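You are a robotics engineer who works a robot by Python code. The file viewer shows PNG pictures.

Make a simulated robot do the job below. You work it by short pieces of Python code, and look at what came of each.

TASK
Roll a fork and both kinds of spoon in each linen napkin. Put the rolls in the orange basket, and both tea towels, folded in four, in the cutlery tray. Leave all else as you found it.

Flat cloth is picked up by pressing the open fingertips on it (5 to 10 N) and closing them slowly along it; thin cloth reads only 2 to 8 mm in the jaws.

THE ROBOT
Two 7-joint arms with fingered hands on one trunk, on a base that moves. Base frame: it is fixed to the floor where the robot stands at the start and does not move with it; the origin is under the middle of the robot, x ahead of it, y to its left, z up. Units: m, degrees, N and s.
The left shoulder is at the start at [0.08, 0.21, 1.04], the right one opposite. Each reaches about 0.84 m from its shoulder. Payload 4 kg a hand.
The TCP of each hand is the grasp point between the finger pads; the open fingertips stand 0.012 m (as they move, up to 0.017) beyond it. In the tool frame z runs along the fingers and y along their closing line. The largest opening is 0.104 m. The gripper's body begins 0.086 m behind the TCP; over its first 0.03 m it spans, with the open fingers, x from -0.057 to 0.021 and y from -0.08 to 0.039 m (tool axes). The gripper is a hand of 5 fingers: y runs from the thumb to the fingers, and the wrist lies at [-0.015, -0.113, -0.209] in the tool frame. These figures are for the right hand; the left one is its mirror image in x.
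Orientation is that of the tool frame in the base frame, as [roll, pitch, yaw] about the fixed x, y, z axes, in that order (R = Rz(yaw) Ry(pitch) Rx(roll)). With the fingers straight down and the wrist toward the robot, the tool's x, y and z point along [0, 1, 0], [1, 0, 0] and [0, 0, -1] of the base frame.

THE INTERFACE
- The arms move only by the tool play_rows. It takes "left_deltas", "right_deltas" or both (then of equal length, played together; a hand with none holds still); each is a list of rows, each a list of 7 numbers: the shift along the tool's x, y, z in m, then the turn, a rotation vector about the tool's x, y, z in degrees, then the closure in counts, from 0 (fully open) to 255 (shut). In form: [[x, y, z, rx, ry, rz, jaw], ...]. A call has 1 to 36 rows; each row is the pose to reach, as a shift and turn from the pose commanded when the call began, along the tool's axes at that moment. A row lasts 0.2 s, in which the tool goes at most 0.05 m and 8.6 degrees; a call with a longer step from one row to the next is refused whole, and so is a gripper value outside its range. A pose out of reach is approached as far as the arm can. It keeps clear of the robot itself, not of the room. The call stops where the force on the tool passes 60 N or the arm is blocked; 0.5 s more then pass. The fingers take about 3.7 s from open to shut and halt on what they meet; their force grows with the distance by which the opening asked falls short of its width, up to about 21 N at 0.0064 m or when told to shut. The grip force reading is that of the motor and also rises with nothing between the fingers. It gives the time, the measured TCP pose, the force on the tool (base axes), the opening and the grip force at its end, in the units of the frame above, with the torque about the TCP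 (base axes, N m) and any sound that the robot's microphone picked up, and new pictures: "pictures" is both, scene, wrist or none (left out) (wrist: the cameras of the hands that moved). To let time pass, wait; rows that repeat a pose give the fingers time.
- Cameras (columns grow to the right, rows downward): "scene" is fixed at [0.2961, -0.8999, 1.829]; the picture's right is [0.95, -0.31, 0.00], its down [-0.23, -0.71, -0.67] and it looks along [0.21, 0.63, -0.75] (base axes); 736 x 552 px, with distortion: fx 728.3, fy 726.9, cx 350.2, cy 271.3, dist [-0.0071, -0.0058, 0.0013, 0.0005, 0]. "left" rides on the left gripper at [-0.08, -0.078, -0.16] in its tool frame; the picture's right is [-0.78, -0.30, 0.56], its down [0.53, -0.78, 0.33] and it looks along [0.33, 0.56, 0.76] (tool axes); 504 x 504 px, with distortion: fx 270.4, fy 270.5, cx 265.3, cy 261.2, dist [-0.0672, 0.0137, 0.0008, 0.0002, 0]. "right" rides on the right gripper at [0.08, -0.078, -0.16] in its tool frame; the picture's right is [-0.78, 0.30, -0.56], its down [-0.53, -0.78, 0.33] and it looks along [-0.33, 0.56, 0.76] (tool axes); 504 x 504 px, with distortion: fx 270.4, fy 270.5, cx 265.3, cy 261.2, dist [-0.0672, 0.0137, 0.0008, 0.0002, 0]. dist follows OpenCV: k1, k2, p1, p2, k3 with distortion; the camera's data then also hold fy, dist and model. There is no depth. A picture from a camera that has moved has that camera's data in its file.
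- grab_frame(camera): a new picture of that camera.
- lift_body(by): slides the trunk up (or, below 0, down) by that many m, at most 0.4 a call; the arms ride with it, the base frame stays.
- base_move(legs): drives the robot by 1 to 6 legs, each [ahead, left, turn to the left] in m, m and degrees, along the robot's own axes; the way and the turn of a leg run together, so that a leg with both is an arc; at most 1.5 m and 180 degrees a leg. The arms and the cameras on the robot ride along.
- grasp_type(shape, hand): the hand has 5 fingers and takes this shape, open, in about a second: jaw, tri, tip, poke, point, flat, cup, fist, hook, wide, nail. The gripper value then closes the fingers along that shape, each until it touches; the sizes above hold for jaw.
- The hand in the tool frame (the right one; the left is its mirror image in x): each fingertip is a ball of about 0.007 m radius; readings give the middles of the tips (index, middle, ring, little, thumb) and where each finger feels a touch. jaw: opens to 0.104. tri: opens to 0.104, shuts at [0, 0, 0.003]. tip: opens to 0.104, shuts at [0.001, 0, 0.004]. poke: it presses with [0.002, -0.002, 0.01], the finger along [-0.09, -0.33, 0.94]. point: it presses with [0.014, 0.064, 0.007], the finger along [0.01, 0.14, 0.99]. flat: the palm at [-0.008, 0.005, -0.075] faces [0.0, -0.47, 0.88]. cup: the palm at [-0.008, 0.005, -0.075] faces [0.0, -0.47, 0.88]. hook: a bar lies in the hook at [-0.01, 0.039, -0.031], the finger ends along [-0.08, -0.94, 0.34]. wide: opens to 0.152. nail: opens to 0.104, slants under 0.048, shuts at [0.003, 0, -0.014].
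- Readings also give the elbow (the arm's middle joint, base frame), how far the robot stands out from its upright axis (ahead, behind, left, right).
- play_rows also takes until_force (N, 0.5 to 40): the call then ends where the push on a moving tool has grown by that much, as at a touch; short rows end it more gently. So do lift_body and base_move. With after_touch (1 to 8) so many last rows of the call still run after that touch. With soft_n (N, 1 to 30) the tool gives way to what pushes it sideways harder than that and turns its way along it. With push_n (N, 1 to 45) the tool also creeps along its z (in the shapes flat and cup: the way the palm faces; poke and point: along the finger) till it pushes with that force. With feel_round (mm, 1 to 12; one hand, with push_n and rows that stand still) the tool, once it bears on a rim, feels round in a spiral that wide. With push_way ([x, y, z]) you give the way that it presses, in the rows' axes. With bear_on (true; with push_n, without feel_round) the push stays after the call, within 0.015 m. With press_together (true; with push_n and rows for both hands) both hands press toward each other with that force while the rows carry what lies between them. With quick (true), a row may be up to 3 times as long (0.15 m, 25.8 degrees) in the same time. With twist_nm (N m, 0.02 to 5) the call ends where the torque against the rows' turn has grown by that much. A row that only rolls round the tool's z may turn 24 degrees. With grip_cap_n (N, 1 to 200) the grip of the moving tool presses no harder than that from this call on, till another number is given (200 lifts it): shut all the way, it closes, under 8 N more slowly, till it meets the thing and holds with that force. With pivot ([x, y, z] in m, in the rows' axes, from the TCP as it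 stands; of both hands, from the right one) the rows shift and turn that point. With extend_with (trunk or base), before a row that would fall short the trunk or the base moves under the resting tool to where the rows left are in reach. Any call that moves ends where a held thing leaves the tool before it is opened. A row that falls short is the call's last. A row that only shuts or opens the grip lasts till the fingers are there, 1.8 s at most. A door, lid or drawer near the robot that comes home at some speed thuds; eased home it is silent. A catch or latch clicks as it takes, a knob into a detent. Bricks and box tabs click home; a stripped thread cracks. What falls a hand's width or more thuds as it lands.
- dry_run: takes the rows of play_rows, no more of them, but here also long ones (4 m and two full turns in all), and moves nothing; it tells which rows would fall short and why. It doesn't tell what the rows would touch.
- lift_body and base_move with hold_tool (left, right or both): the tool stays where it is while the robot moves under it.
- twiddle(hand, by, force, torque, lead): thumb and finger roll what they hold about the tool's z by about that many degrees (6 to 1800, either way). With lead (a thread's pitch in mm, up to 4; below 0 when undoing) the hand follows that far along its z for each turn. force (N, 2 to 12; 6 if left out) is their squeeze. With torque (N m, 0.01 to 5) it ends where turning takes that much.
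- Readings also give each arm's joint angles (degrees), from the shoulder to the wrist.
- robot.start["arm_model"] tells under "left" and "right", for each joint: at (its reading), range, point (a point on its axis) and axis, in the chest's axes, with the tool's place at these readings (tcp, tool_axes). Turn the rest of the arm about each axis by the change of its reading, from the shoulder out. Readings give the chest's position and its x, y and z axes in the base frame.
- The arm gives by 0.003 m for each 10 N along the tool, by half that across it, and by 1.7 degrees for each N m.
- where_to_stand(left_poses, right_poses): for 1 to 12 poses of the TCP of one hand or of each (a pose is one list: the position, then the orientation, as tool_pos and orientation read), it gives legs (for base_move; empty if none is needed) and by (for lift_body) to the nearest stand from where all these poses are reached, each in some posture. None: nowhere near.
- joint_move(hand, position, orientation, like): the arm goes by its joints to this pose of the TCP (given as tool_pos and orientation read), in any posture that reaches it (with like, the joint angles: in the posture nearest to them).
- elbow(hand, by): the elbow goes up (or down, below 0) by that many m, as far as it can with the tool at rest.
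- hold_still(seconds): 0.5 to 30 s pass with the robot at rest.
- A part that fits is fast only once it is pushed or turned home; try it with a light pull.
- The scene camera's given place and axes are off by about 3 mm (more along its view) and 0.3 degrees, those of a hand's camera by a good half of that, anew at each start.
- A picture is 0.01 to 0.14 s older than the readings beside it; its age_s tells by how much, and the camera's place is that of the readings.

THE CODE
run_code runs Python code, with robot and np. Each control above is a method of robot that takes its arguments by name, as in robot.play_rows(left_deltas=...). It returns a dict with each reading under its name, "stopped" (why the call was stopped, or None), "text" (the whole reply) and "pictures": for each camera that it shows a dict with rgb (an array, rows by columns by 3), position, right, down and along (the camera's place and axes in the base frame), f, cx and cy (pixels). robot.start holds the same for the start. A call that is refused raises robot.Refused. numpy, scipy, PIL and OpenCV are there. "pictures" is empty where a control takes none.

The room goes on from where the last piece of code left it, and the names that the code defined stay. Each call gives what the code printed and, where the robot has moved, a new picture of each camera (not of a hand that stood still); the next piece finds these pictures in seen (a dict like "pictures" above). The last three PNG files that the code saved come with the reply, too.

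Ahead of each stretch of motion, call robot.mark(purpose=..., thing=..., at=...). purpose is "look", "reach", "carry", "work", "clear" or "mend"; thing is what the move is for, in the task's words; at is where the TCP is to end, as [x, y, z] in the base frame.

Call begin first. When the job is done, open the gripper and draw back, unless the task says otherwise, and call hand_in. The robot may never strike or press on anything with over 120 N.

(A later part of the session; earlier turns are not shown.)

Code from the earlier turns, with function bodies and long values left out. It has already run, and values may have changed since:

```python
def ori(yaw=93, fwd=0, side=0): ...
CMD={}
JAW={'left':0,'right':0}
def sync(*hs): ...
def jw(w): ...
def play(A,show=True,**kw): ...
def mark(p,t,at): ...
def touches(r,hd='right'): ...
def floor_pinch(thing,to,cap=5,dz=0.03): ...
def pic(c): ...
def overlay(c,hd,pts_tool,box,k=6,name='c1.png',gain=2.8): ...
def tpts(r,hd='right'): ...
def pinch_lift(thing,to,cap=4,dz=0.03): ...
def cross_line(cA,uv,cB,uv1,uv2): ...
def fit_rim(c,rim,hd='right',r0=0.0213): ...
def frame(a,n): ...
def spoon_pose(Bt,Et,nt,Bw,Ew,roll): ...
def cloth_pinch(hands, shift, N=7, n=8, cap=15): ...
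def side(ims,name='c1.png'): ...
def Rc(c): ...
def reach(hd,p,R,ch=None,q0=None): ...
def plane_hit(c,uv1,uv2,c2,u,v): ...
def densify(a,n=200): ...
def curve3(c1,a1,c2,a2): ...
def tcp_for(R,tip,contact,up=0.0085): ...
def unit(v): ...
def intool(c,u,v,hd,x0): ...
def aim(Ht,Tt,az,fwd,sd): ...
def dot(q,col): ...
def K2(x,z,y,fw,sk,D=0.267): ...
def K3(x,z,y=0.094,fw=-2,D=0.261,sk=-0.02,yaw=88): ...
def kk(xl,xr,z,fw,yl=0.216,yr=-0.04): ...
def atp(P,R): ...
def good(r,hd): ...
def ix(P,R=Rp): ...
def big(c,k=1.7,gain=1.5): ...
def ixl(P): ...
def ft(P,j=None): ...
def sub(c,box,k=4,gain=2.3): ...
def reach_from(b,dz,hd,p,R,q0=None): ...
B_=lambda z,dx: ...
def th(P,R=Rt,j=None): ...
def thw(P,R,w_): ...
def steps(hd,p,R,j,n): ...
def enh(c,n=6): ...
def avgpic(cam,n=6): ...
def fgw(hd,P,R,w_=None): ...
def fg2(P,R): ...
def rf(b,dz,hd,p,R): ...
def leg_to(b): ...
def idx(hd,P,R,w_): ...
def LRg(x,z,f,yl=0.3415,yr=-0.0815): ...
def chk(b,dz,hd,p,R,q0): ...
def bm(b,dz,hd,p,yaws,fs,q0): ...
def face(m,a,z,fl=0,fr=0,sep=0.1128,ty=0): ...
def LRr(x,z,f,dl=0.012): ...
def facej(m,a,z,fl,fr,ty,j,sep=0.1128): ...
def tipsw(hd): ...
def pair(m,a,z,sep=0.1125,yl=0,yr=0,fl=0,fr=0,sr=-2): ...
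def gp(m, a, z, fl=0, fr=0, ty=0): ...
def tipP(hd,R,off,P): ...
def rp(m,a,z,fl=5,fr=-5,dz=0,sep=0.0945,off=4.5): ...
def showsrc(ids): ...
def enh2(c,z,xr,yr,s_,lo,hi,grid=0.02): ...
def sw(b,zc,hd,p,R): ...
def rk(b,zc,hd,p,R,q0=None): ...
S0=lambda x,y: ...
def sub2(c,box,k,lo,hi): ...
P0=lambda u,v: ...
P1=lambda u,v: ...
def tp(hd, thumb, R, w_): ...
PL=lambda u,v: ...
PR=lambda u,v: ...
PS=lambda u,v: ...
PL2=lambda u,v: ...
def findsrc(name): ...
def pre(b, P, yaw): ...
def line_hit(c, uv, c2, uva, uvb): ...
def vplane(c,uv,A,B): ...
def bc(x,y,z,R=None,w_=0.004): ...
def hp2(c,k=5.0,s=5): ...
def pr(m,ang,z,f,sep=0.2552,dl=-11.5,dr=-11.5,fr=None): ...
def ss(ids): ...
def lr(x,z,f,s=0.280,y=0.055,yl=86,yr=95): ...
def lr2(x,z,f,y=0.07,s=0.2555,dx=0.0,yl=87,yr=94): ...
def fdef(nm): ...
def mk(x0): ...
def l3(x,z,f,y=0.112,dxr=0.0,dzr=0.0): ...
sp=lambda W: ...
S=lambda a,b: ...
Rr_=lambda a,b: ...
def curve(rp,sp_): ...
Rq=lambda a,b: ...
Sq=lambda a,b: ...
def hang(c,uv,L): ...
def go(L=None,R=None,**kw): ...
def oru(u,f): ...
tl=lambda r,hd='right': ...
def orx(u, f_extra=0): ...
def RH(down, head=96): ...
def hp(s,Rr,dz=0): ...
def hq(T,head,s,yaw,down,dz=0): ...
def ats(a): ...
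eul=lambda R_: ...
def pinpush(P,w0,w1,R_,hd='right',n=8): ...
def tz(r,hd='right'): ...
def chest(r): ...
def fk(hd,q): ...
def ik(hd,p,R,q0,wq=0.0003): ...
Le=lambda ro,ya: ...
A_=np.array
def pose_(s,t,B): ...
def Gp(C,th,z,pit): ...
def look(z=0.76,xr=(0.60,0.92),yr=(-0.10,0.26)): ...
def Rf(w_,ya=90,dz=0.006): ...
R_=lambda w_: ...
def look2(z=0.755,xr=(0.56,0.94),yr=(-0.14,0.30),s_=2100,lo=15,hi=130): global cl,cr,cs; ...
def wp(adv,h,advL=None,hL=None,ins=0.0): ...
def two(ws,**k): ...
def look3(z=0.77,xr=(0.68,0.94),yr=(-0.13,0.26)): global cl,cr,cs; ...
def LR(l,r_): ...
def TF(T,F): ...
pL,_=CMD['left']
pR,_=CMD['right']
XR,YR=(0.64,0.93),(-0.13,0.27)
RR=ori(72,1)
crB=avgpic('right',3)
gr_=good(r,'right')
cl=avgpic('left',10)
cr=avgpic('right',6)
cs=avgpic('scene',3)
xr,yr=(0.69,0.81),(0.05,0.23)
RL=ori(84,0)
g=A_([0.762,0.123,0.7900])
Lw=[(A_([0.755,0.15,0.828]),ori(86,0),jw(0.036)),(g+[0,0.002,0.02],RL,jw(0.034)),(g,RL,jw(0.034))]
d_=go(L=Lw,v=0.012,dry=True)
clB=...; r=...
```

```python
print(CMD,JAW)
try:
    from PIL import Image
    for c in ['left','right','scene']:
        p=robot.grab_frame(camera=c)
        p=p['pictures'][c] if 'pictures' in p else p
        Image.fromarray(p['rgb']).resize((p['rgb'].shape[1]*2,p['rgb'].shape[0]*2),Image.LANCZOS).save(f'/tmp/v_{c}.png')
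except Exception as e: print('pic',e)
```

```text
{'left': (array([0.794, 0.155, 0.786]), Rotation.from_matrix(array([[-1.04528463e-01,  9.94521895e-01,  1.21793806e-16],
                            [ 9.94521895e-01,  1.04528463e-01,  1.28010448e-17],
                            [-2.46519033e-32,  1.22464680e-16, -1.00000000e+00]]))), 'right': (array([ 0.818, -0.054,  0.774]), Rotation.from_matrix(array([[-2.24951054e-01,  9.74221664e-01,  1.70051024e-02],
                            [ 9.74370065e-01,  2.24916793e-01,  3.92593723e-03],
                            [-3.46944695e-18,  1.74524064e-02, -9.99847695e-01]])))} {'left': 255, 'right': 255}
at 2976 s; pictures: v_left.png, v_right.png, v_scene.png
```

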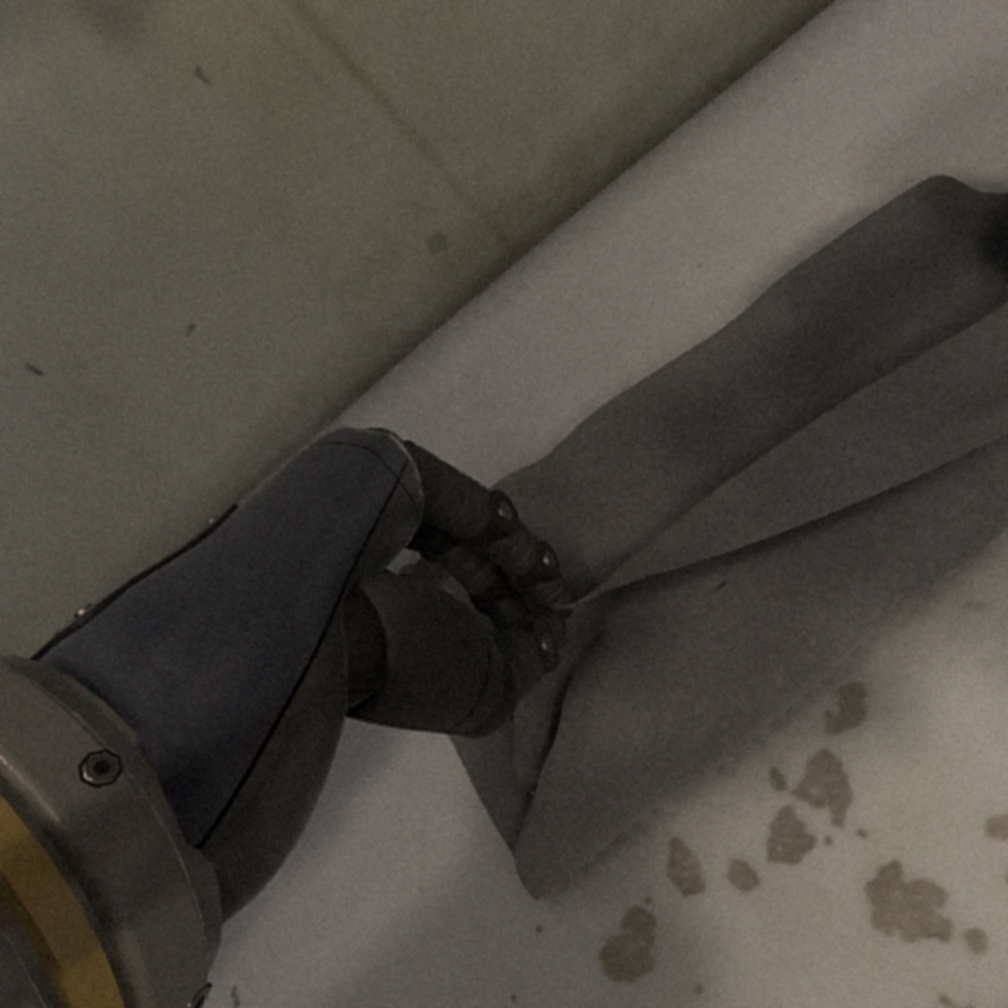

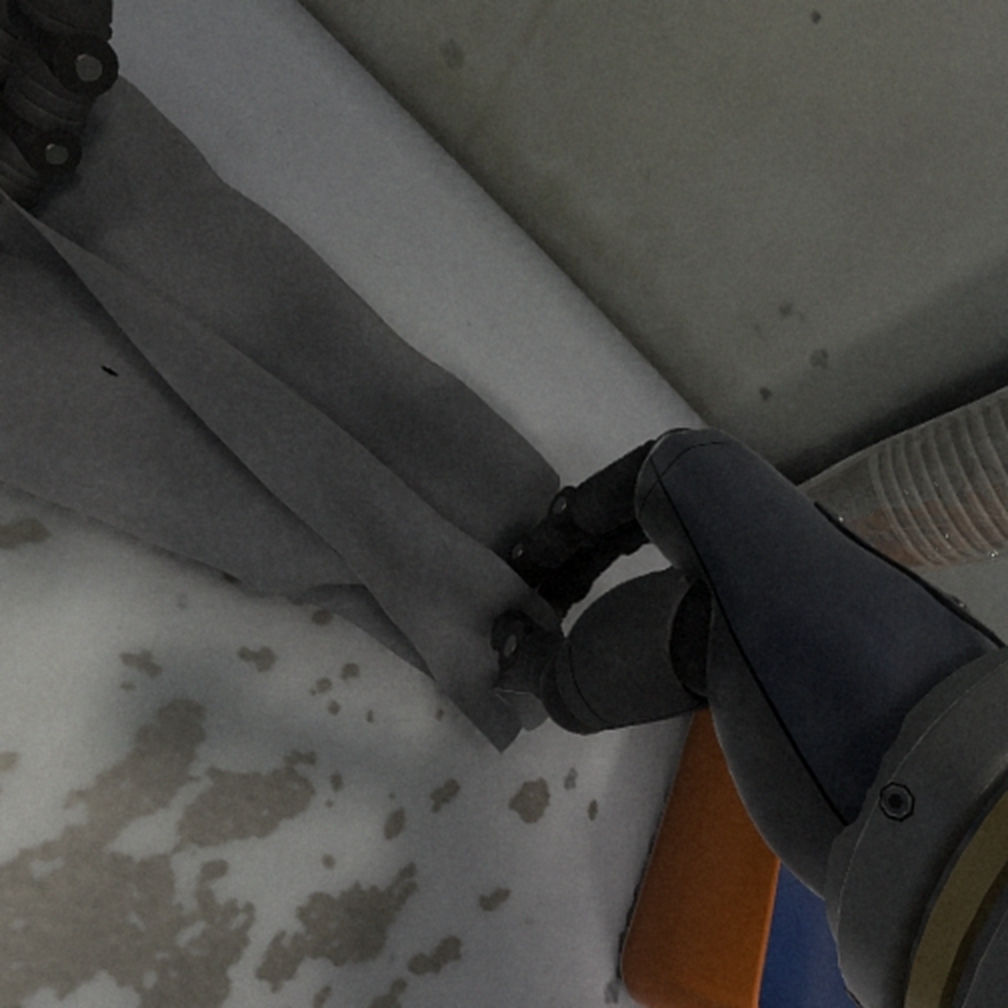

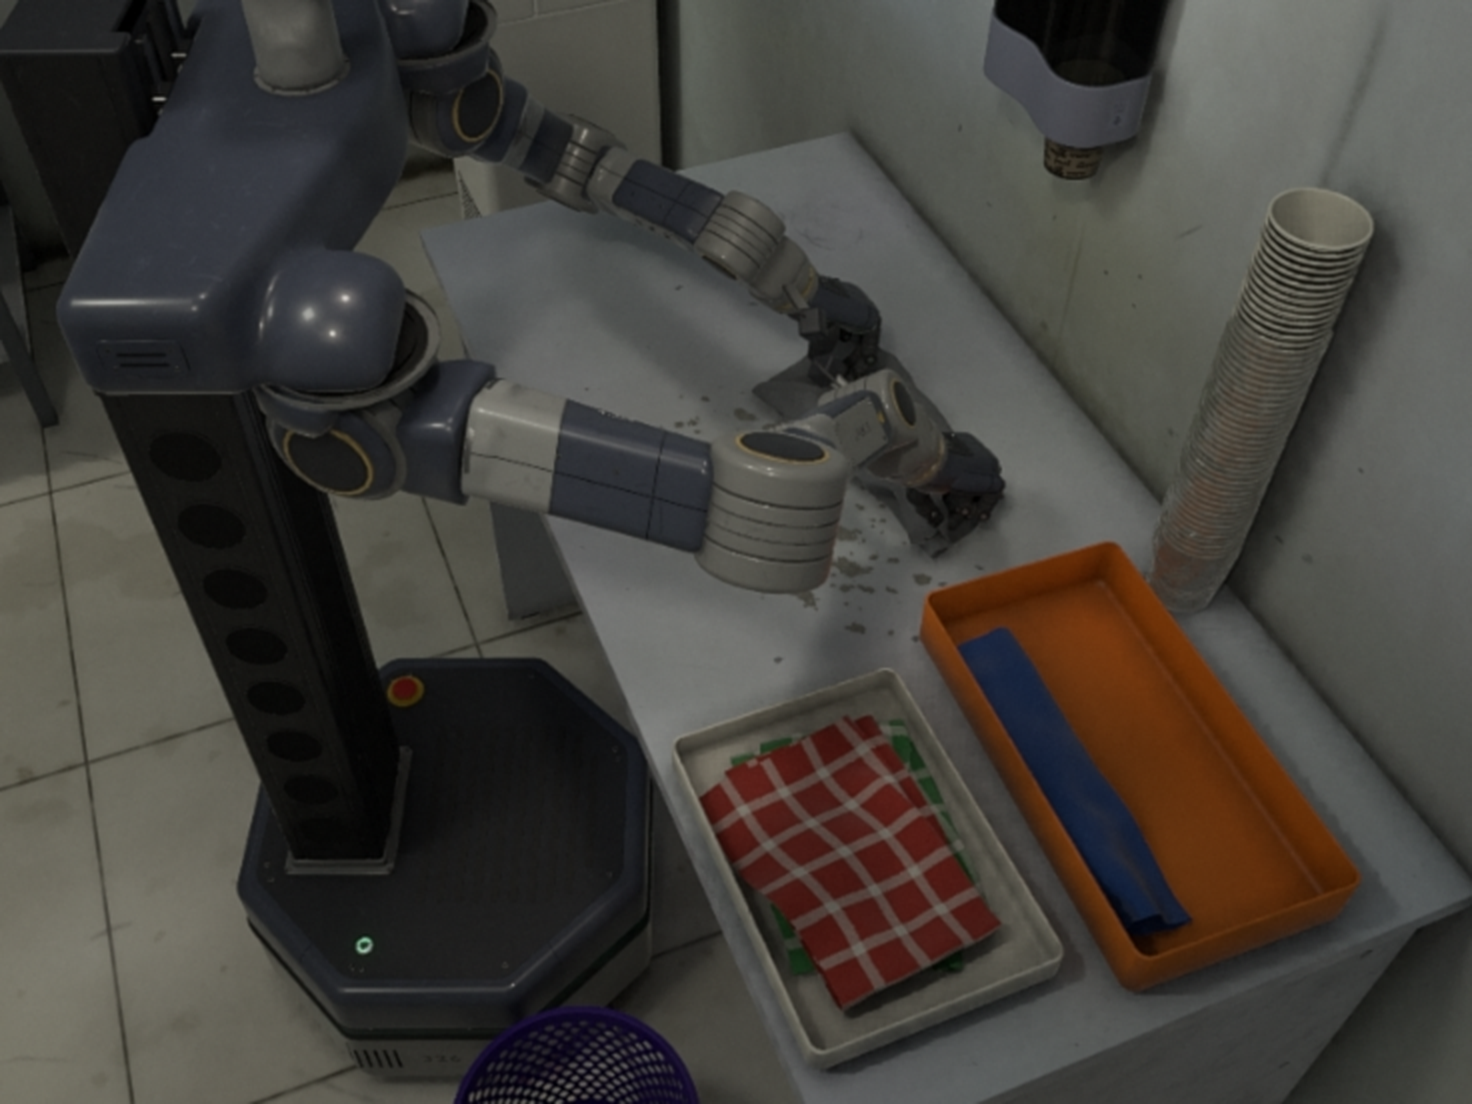

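```python
RL=ori(96,0);RR=ori(103,1)
mark('work','grey napkin',[0.80,0.153,0.775])
pl=A_([0.800,0.153,0.775]);prr=A_([0.8175,-0.051,0.773])
r=go(L=[(pl,RL,255)],R=[(prr,RR,255)],v=0.04,show=False)
mark('clear','grey napkin',[0.83,0.19,0.83])
yl=RL.apply([0,1,0]);yr=RR.apply([0,1,0])
A={'left':[],'right':[]}
for i in range(1,6):
    j=255+(jw(0.03)-255)*i/5
    A['left'].append((pl+yl*0.003*i+A_([0,0,0.0005*i]),RL,j));A['right'].append((prr+yr*0.003*i+A_([0,0,0.0005*i]),RR,j))
for i,dz in enumerate([0.006,0.014,0.024,0.036]):
    A['left'].append((pl+yl*(0.016+0.002*i)+A_([0,0,dz]),RL,jw(0.034)));A['right'].append((prr+yr*(0.016+0.002*i)+A_([0,0,dz]),RR,jw(0.034)))
r=play(A,show=False)
r=go(L=[(A_([0.85,0.205,0.84]),ori(93,0.5),jw(0.045))],R=[(A_([0.865,-0.03,0.84]),ori(100,0.5),jw(0.045))],v=0.10)
look2(0.76,(0.66,0.94),(-0.12,0.30))
```

```text
t 2980.3 stopped: None
  left [0.8502, 0.2055, 0.8397] [179.7, 0.1, 92.9] F [-2.5, -0.6, -0.6] w 0.044 gf 0.1 q [61.0, 55.0, -82.3, 108.0, 25.7, -86.4, 57.0] el [0.594, 0.465, 0.955]
  right [0.8649, -0.0301, 0.84] [179.7, 0.0, 100.3] F [-2.1, 1.0, -2.0] w 0.0444 gf 0.2 q [8.7, 94.9, -114.1, 72.1, 72.7, -39.7, 50.1] el [0.558, -0.266, 1.163]
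  > left joints allow a turn about the tool's z of: [210.0, -110.0]
  > right joints allow a turn about the tool's z of: [100.0, -80.0]
  > stops so far: 1, the hardest at 63 N
at 2980 s; pictures: scene, right, left, c1.png, c2.png
```

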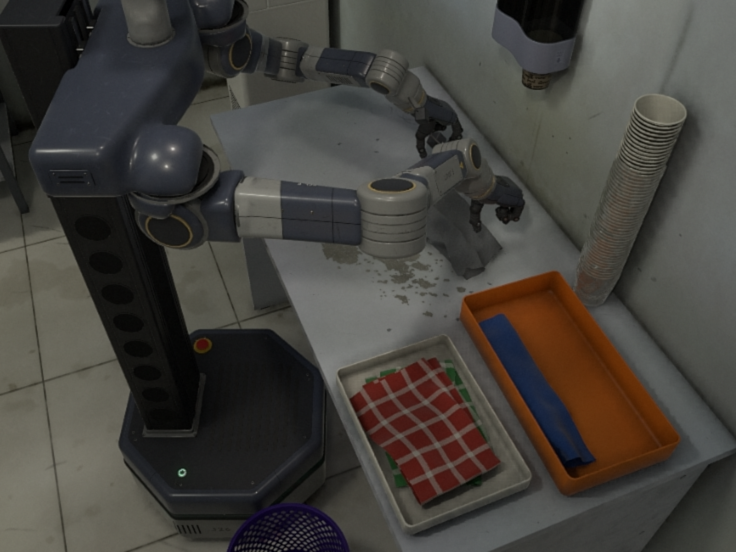

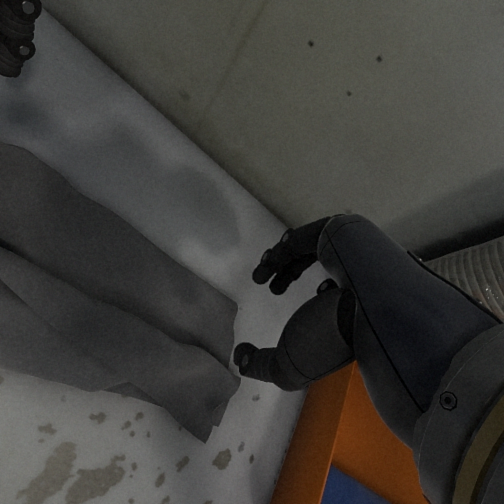

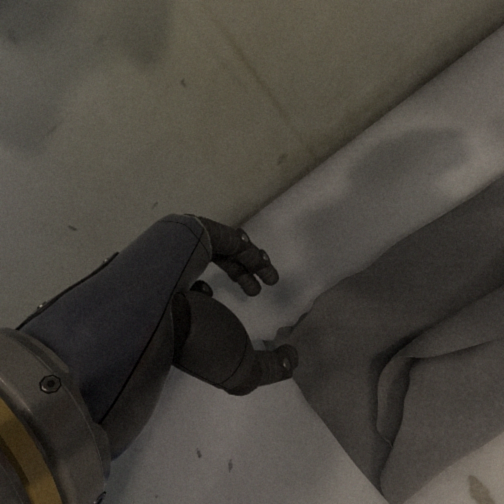

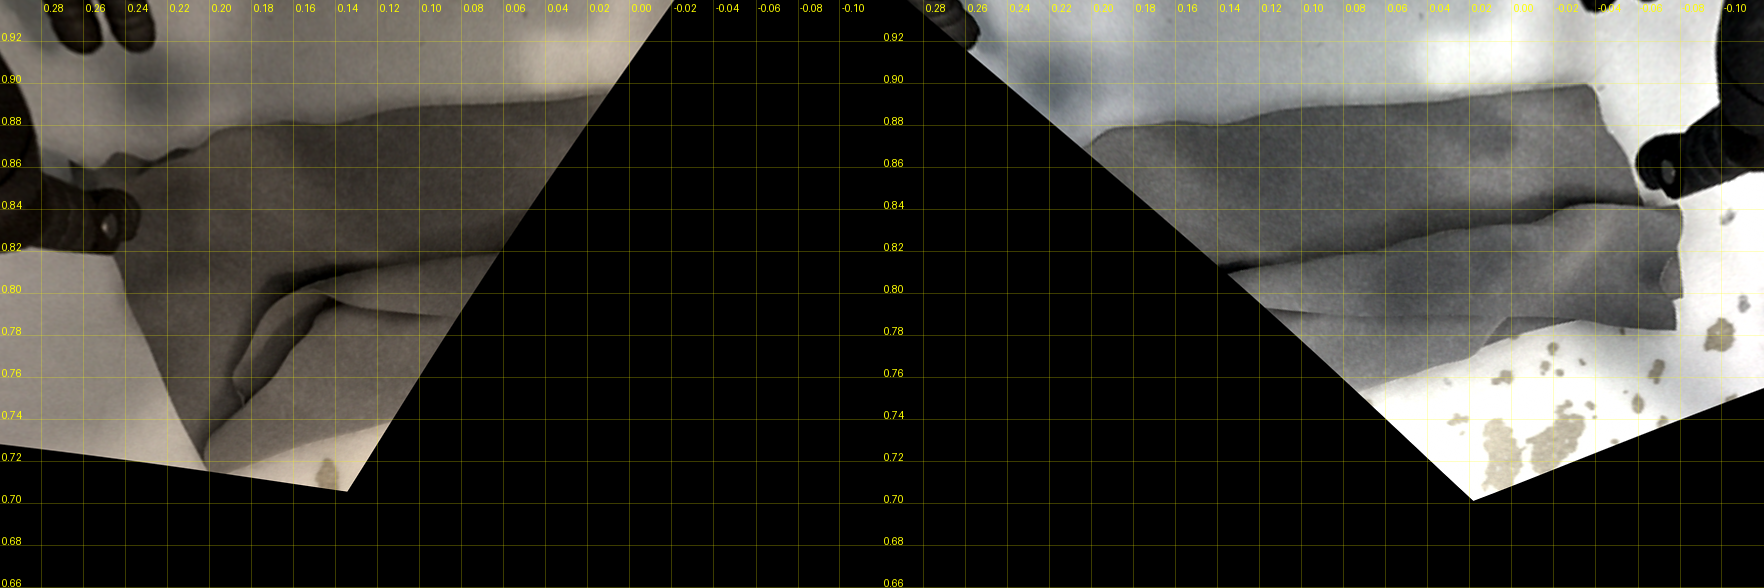

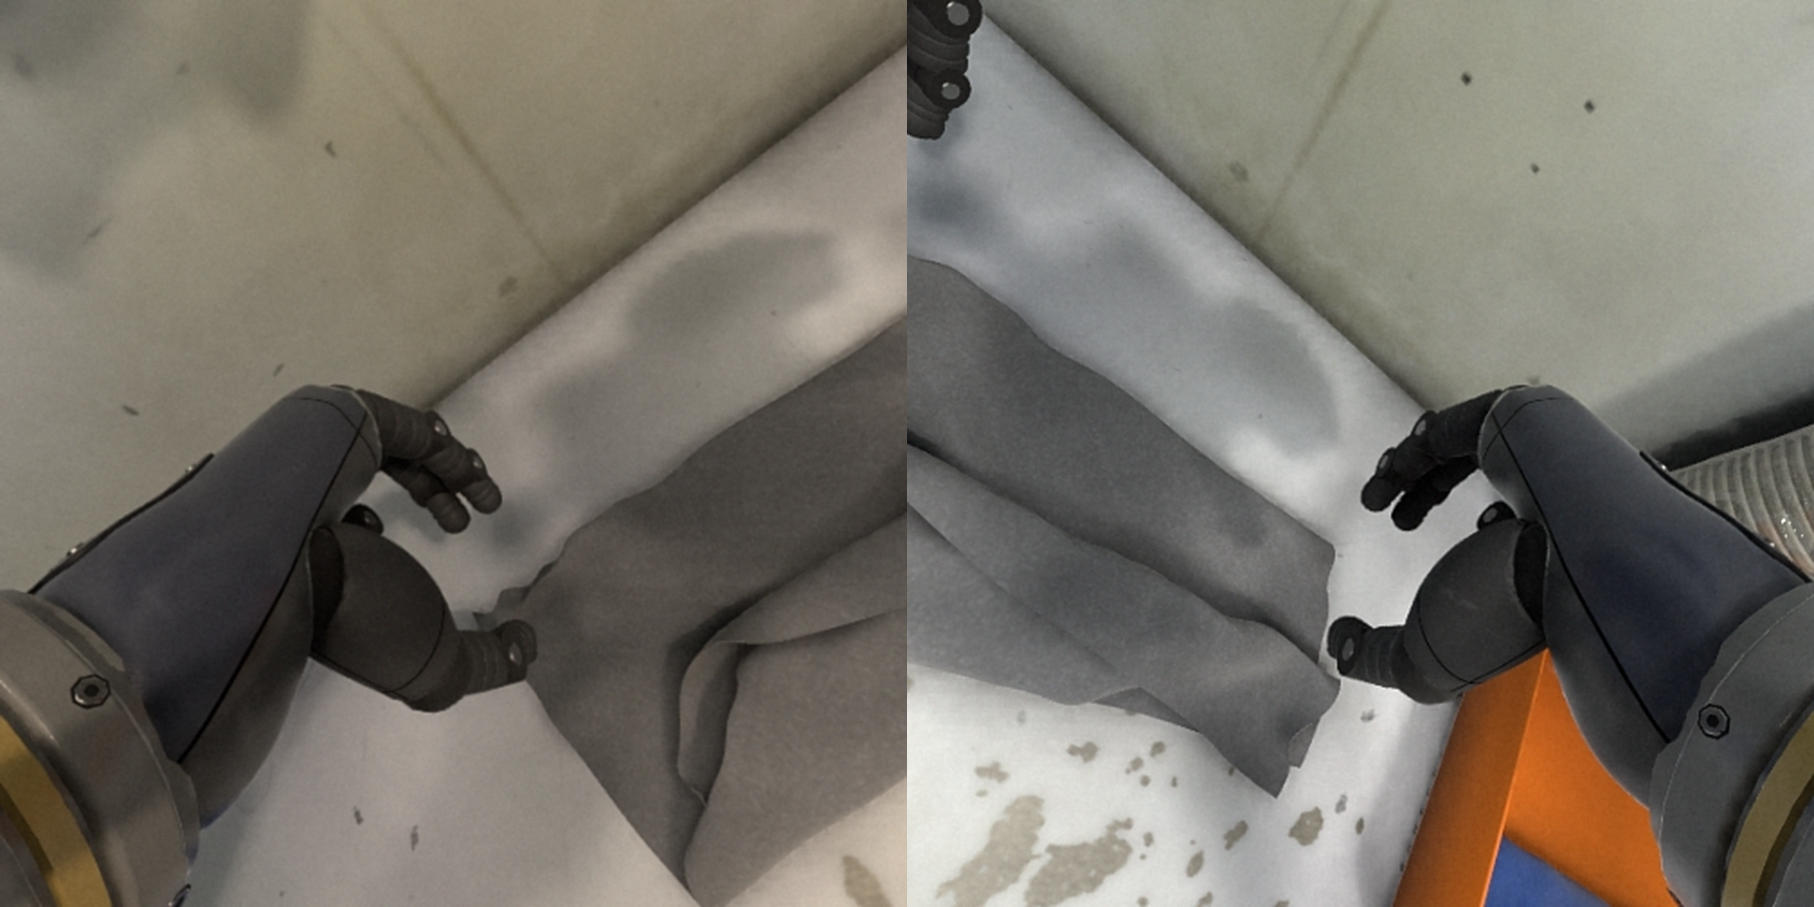

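```python
RL=ori(95,0.5);RR=ori(100,0.5)
TL=A_([0.847,0.208,0.763]);TR=A_([0.867,-0.009,0.763])
mark('reach','grey napkin',list(thw(TR,RR,0.045)[0]))
up=A_([0,0,0.02])
r=go(L=[thw(TL+up,RL,0.045),thw(TL,RL,0.045)],R=[thw(TR+up,RR,0.045),thw(TR,RR,0.045)],v=0.07,show=False)
print(r['stopped'])
mark('work','grey napkin',[0.86,-0.01,0.775])
r=cloth_pinch(['left','right'],{'left':-0.0225*RL.apply([0,1,0]),'right':-0.0225*RR.apply([0,1,0])},N=10,n=11,cap=16)
print(good(r,'left'),good(r,'right'))
pl=CMD['left'][0].copy();prr=CMD['right'][0].copy();print(pl,prr)
r=two([LR([pl[0]-0.004,pl[1],0.778],[prr[0]-0.004,prr[1],0.776])],v=0.04)
look2(0.76,(0.66,0.94),(-0.12,0.30))
```

```text
None
t 2983.4 stopped: None
  left [0.8763, 0.2106, 0.762] [179.6, 0.1, 95.2] F [-0.4, 0.2, 10.7] w 0.0447 gf 0.1 q [61.2, 48.8, -88.1, 95.7, 17.9, -74.0, 58.1] el [0.58, 0.453, 0.9311]
  right [0.896, -0.0041, 0.7621] [179.8, -0.1, 100.3] F [-3.1, 1.1, 12.3] w 0.0449 gf 0.1 q [-1.7, 83.5, -116.8, 53.9, 72.2, -33.7, 46.3] el [0.582, -0.217, 1.103]
  > left_mean force: [-1.22, -0.11, 7.07]
  > left_touch: [[-0.0128, 0.031, 0.0118], -, -, -, [-0.0043, -0.0336, 0.0122]]
  > right_mean force: [-2.83, 0.94, 6.5]
  > right_touch: [-, -, -, -, [0.0035, -0.0339, 0.0122]]
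  > left joints allow a turn about the tool's z of: [200.0, -130.0]
  > right joints allow a turn about the tool's z of: [70.0, -10.0]
  > stops so far: 1, the hardest at 63 N
t 2986.7 stopped: None
  left [0.8559, 0.2096, 0.7611] [178.7, 0.1, 95.4] F [2.7, 0.9, 11.3] w 0.0081 gf 16.1 q [64.7, 46.2, -91.2, 100.5, 14.1, -75.5, 59.5] el [0.563, 0.455, 0.921]
  right [0.8764, -0.0082, 0.7613] [178.8, -0.2, 100.1] F [-0.3, 0.8, 10.4] w 0.0086 gf 16.2 q [1.9, 84.5, -118.1, 61.8, 63.8, -33.6, 55.7] el [0.575, -0.234, 1.109]
  > left_mean force: [3.26, 0.23, 11.34]
  > left_touch: [[-0.0066, 0.0111, 0.0104], -, -, -, -]
  > right_mean force: [0.39, 1.34, 10.74]
  > right_touch: [[0.006, 0.0122, 0.0122], -, -, -, -]
  > left joints allow a turn about the tool's z of: [210.0, -120.0]
  > right joints allow a turn about the tool's z of: [90.0, -10.0]
  > stops so far: 1, the hardest at 63 N
left [[-0.009, 0.0105, 0.0028], [0.0082, 0.0087, 0.0017], [0.0247, -0.0049, -0.0645], [0.0369, -0.0054, -0.0704], [-0.0019, -0.0012, -0.0002]]
right [[0.0087, 0.0105, 0.0032], [-0.0084, 0.0103, 0.003], [-0.025, -0.0054, -0.0647], [-0.0368, -0.0063, -0.0702], [0.0011, -0.0049, 0.0011]]
(0.014, 0.014) (0.0173, 0.0173)
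[0.8559 0.2096 0.7611] [ 0.8764 -0.0082  0.7613]
t 2988.0 stopped: None
  left [0.8501, 0.2088, 0.7727] [-179.6, 0.0, 94.8] F [-1.5, -0.4, -0.3] w 0.0046 gf 16.1 q [64.3, 47.4, -89.5, 102.4, 17.2, -78.6, 58.1] el [0.567, 0.457, 0.925]
  right [0.8699, -0.0076, 0.7694] [-179.8, -0.2, 100.1] F [-1.6, 2.2, -1.3] w 0.0081 gf 16.2 q [2.6, 85.9, -117.3, 64.0, 65.7, -35.9, 54.6] el [0.574, -0.238, 1.116]
  > left joints allow a turn about the tool's z of: [210.0, -60.0]
  > right joints allow a turn about the tool's z of: [90.0, -10.0]
  > stops so far: 1, the hardest at 63 N
(0.014, 0.014) (0.0173, 0.0173)
at 2988 s; pictures: scene, right, left, c1.png, c2.png
```

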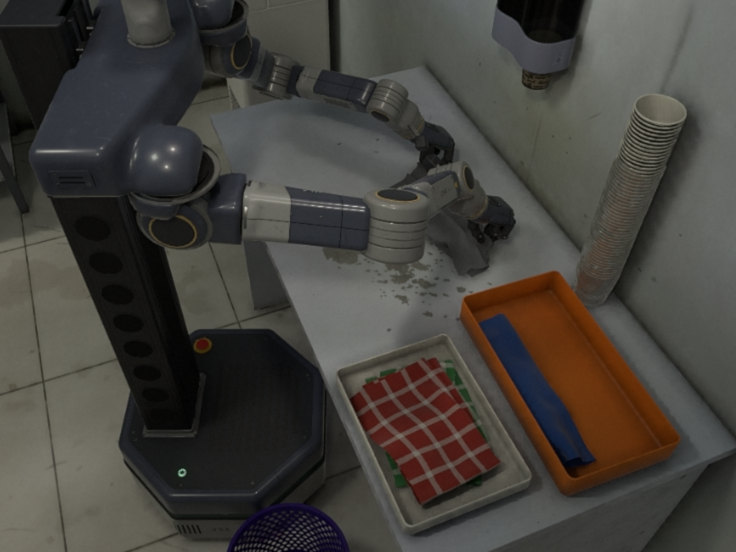

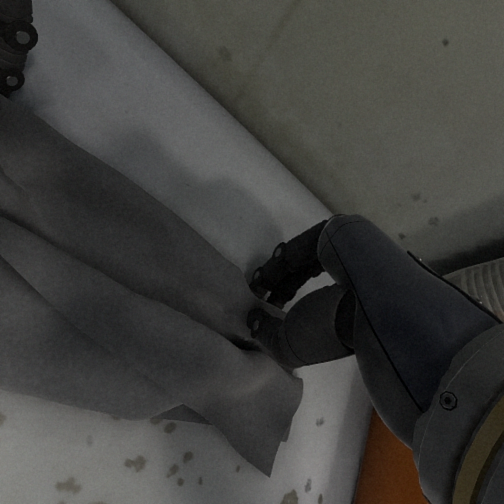

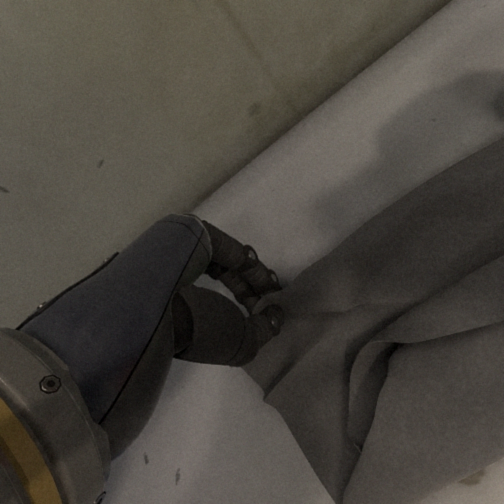

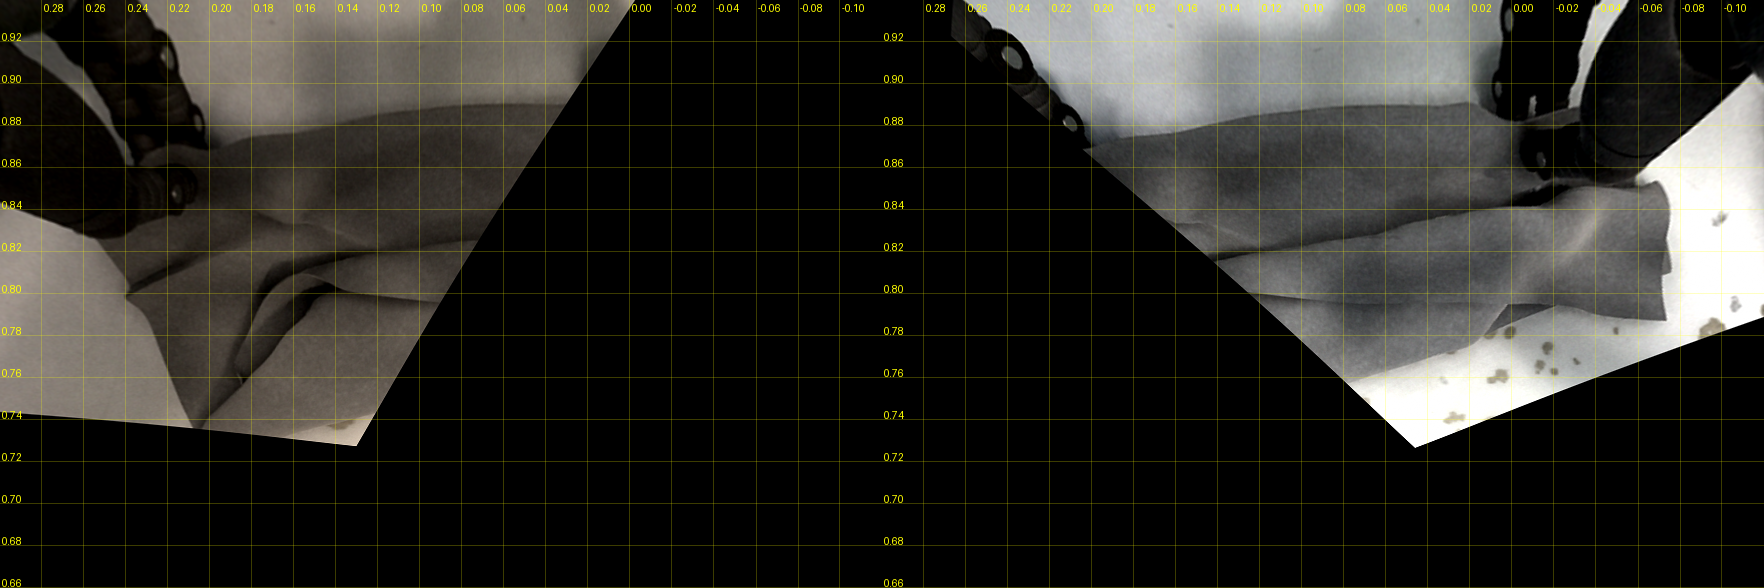

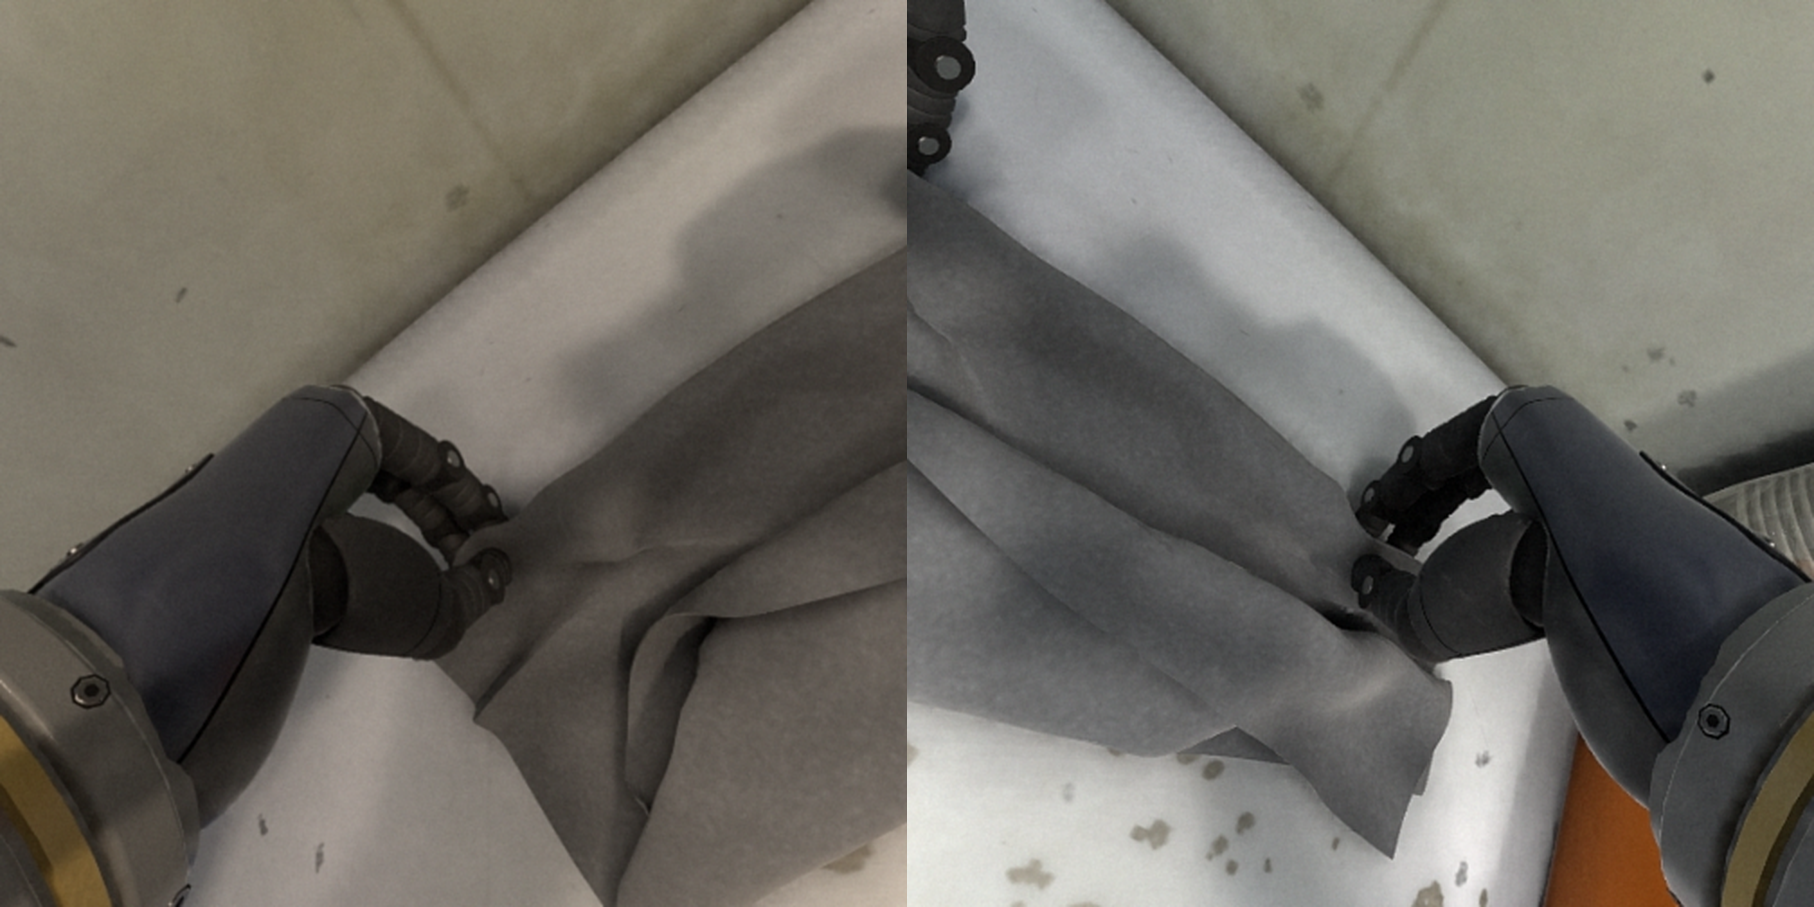

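```python
sync('left','right')
mark('work','grey napkin',[0.818,-0.018,0.803])
r=two([LR([0.835,0.207,0.792],[0.858,-0.009,0.786]),LR([0.810,0.203,0.806],[0.840,-0.012,0.798]),LR([0.778,0.196,0.808],[0.818,-0.018,0.803])],v=0.06)
look2(0.77,(0.66,0.94),(-0.12,0.30))
```

```text
t 2990.1 stopped: None
  left [0.7777, 0.1964, 0.8066] [179.6, 0.0, 94.8] F [-1.2, 0.2, 0.4] w 0.0044 gf 16.1 q [69.4, 44.8, -95.9, 119.2, 12.4, -90.5, 63.2] el [0.546, 0.463, 0.918]
  right [0.8183, -0.0182, 0.8032] [179.6, 0.3, 99.8] F [-2.0, 1.7, -1.1] w 0.0081 gf 16.4 q [10.3, 92.1, -117.3, 82.1, 57.4, -40.7, 67.0] el [0.555, -0.273, 1.15]
  > left joints allow a turn about the tool's z of: [240.0, -30.0]
  > right joints allow a turn about the tool's z of: [120.0, -20.0]
  > stops so far: 1, the hardest at 63 N
(0.014, 0.014) (0.0173, 0.0173)
at 2991 s; pictures: scene, right, left, c1.png, c2.png
```

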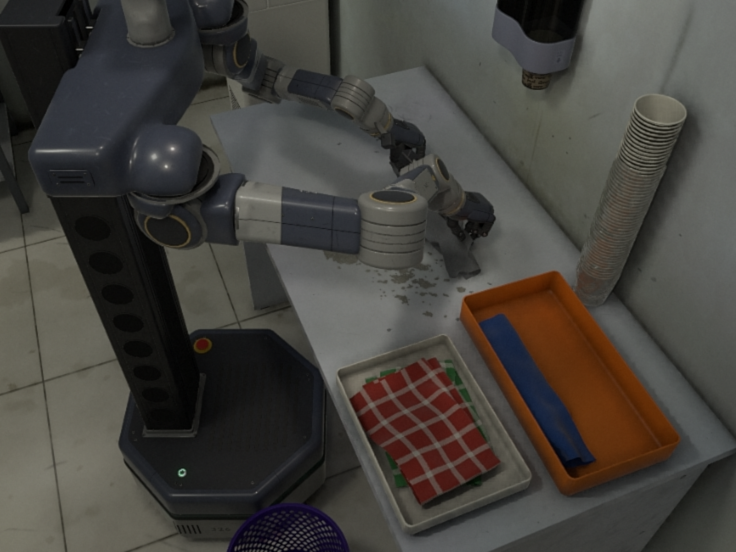

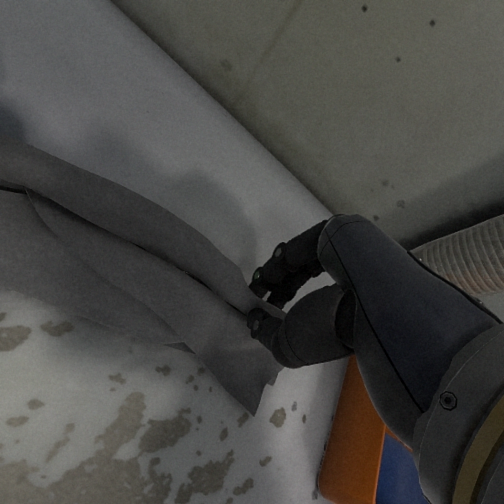

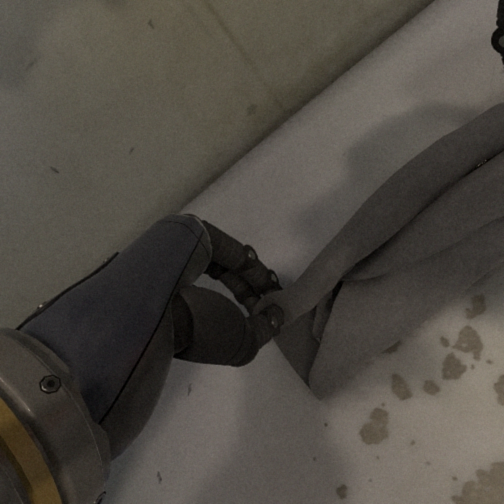

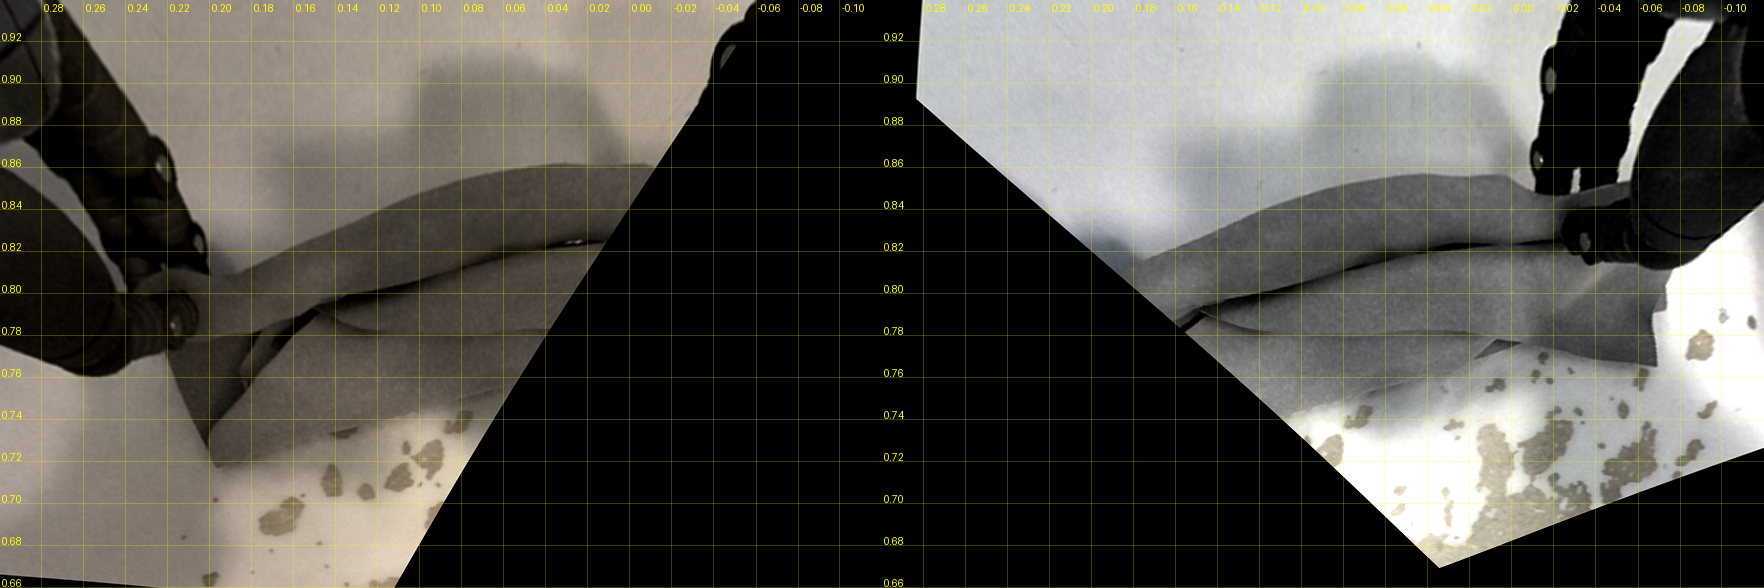

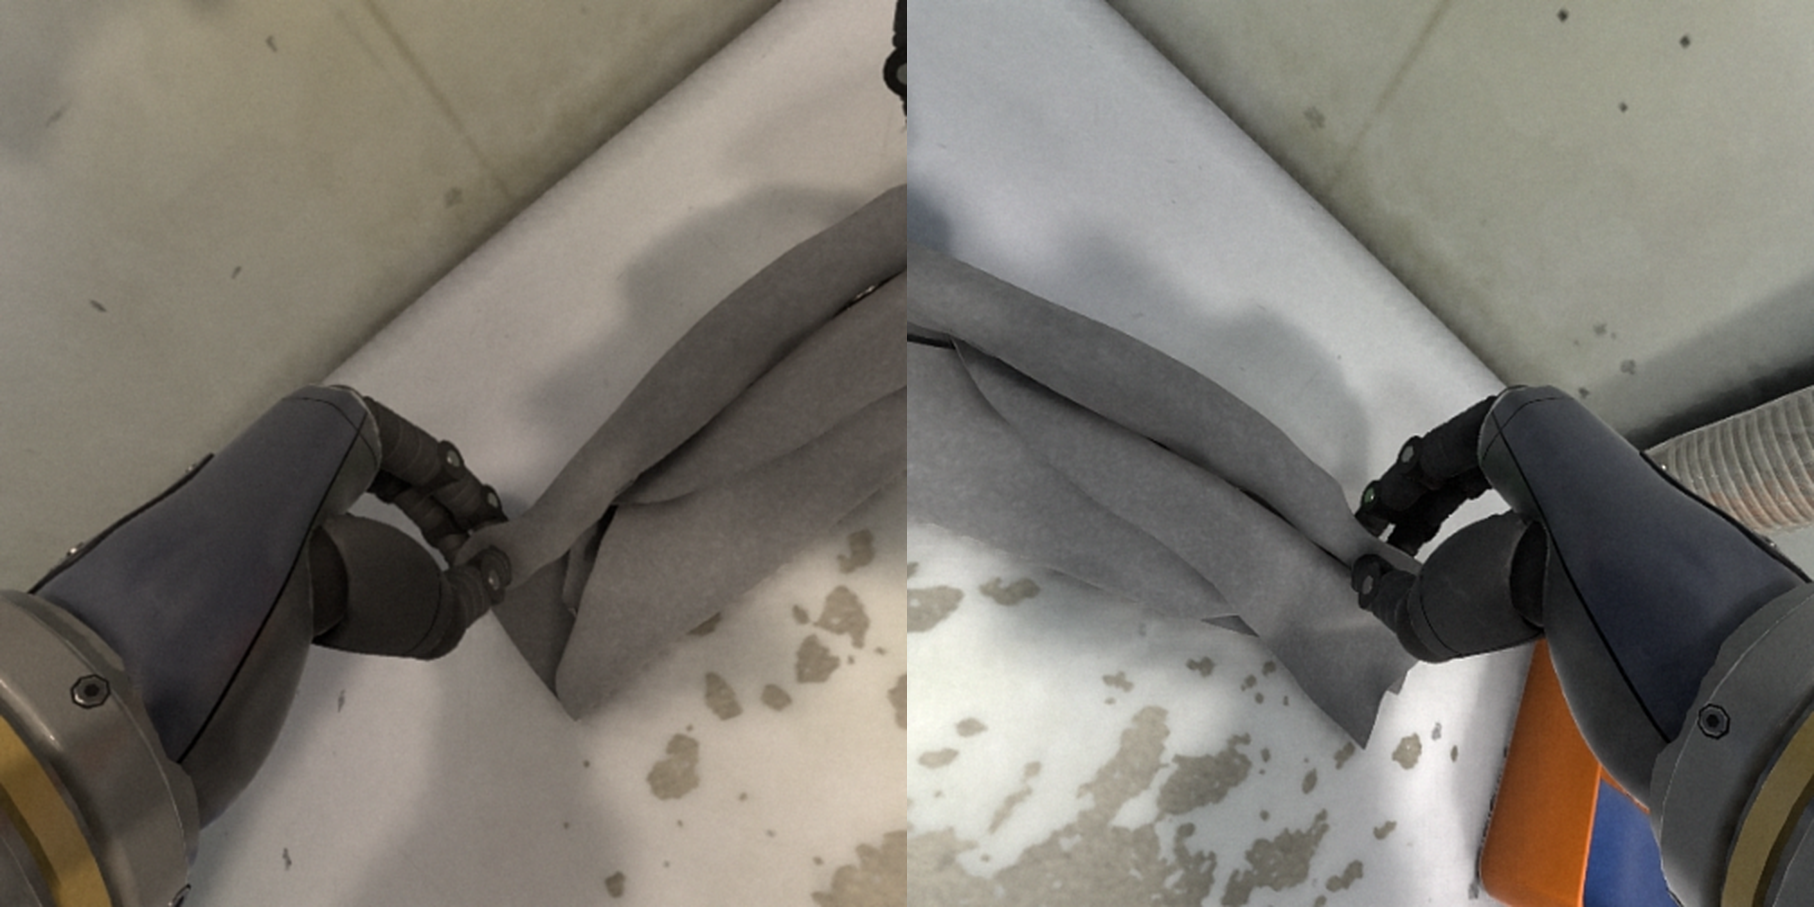

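```python
mark('work','grey napkin',[0.785,-0.028,0.79])
r=two([LR([0.755,0.193,0.798],[0.801,-0.024,0.799]),LR([0.736,0.190,0.783],[0.785,-0.028,0.790])],v=0.05)
look2(0.77,(0.66,0.94),(-0.12,0.30))
```

```text
t 2991.8 stopped: None
  left [0.736, 0.1903, 0.7824] [179.4, 0.1, 94.9] F [-0.9, 0.6, -0.3] w 0.0044 gf 15.9 q [76.6, 41.9, -110.1, 123.3, 4.3, -89.6, 68.8] el [0.52, 0.469, 0.911]
  right [0.7848, -0.0285, 0.79] [179.6, 0.3, 99.7] F [-1.3, 1.8, -1.1] w 0.0081 gf 16.2 q [14.5, 91.0, -118.9, 89.6, 49.3, -41.8, 74.0] el [0.543, -0.291, 1.145]
  > left joints allow a turn about the tool's z of: [70.0, -30.0]
  > right joints allow a turn about the tool's z of: [150.0, -20.0]
  > stops so far: 1, the hardest at 63 N
(0.014, 0.014) (0.0173, 0.0173)
at 2992 s; pictures: scene, right, left, c1.png, c2.png
```

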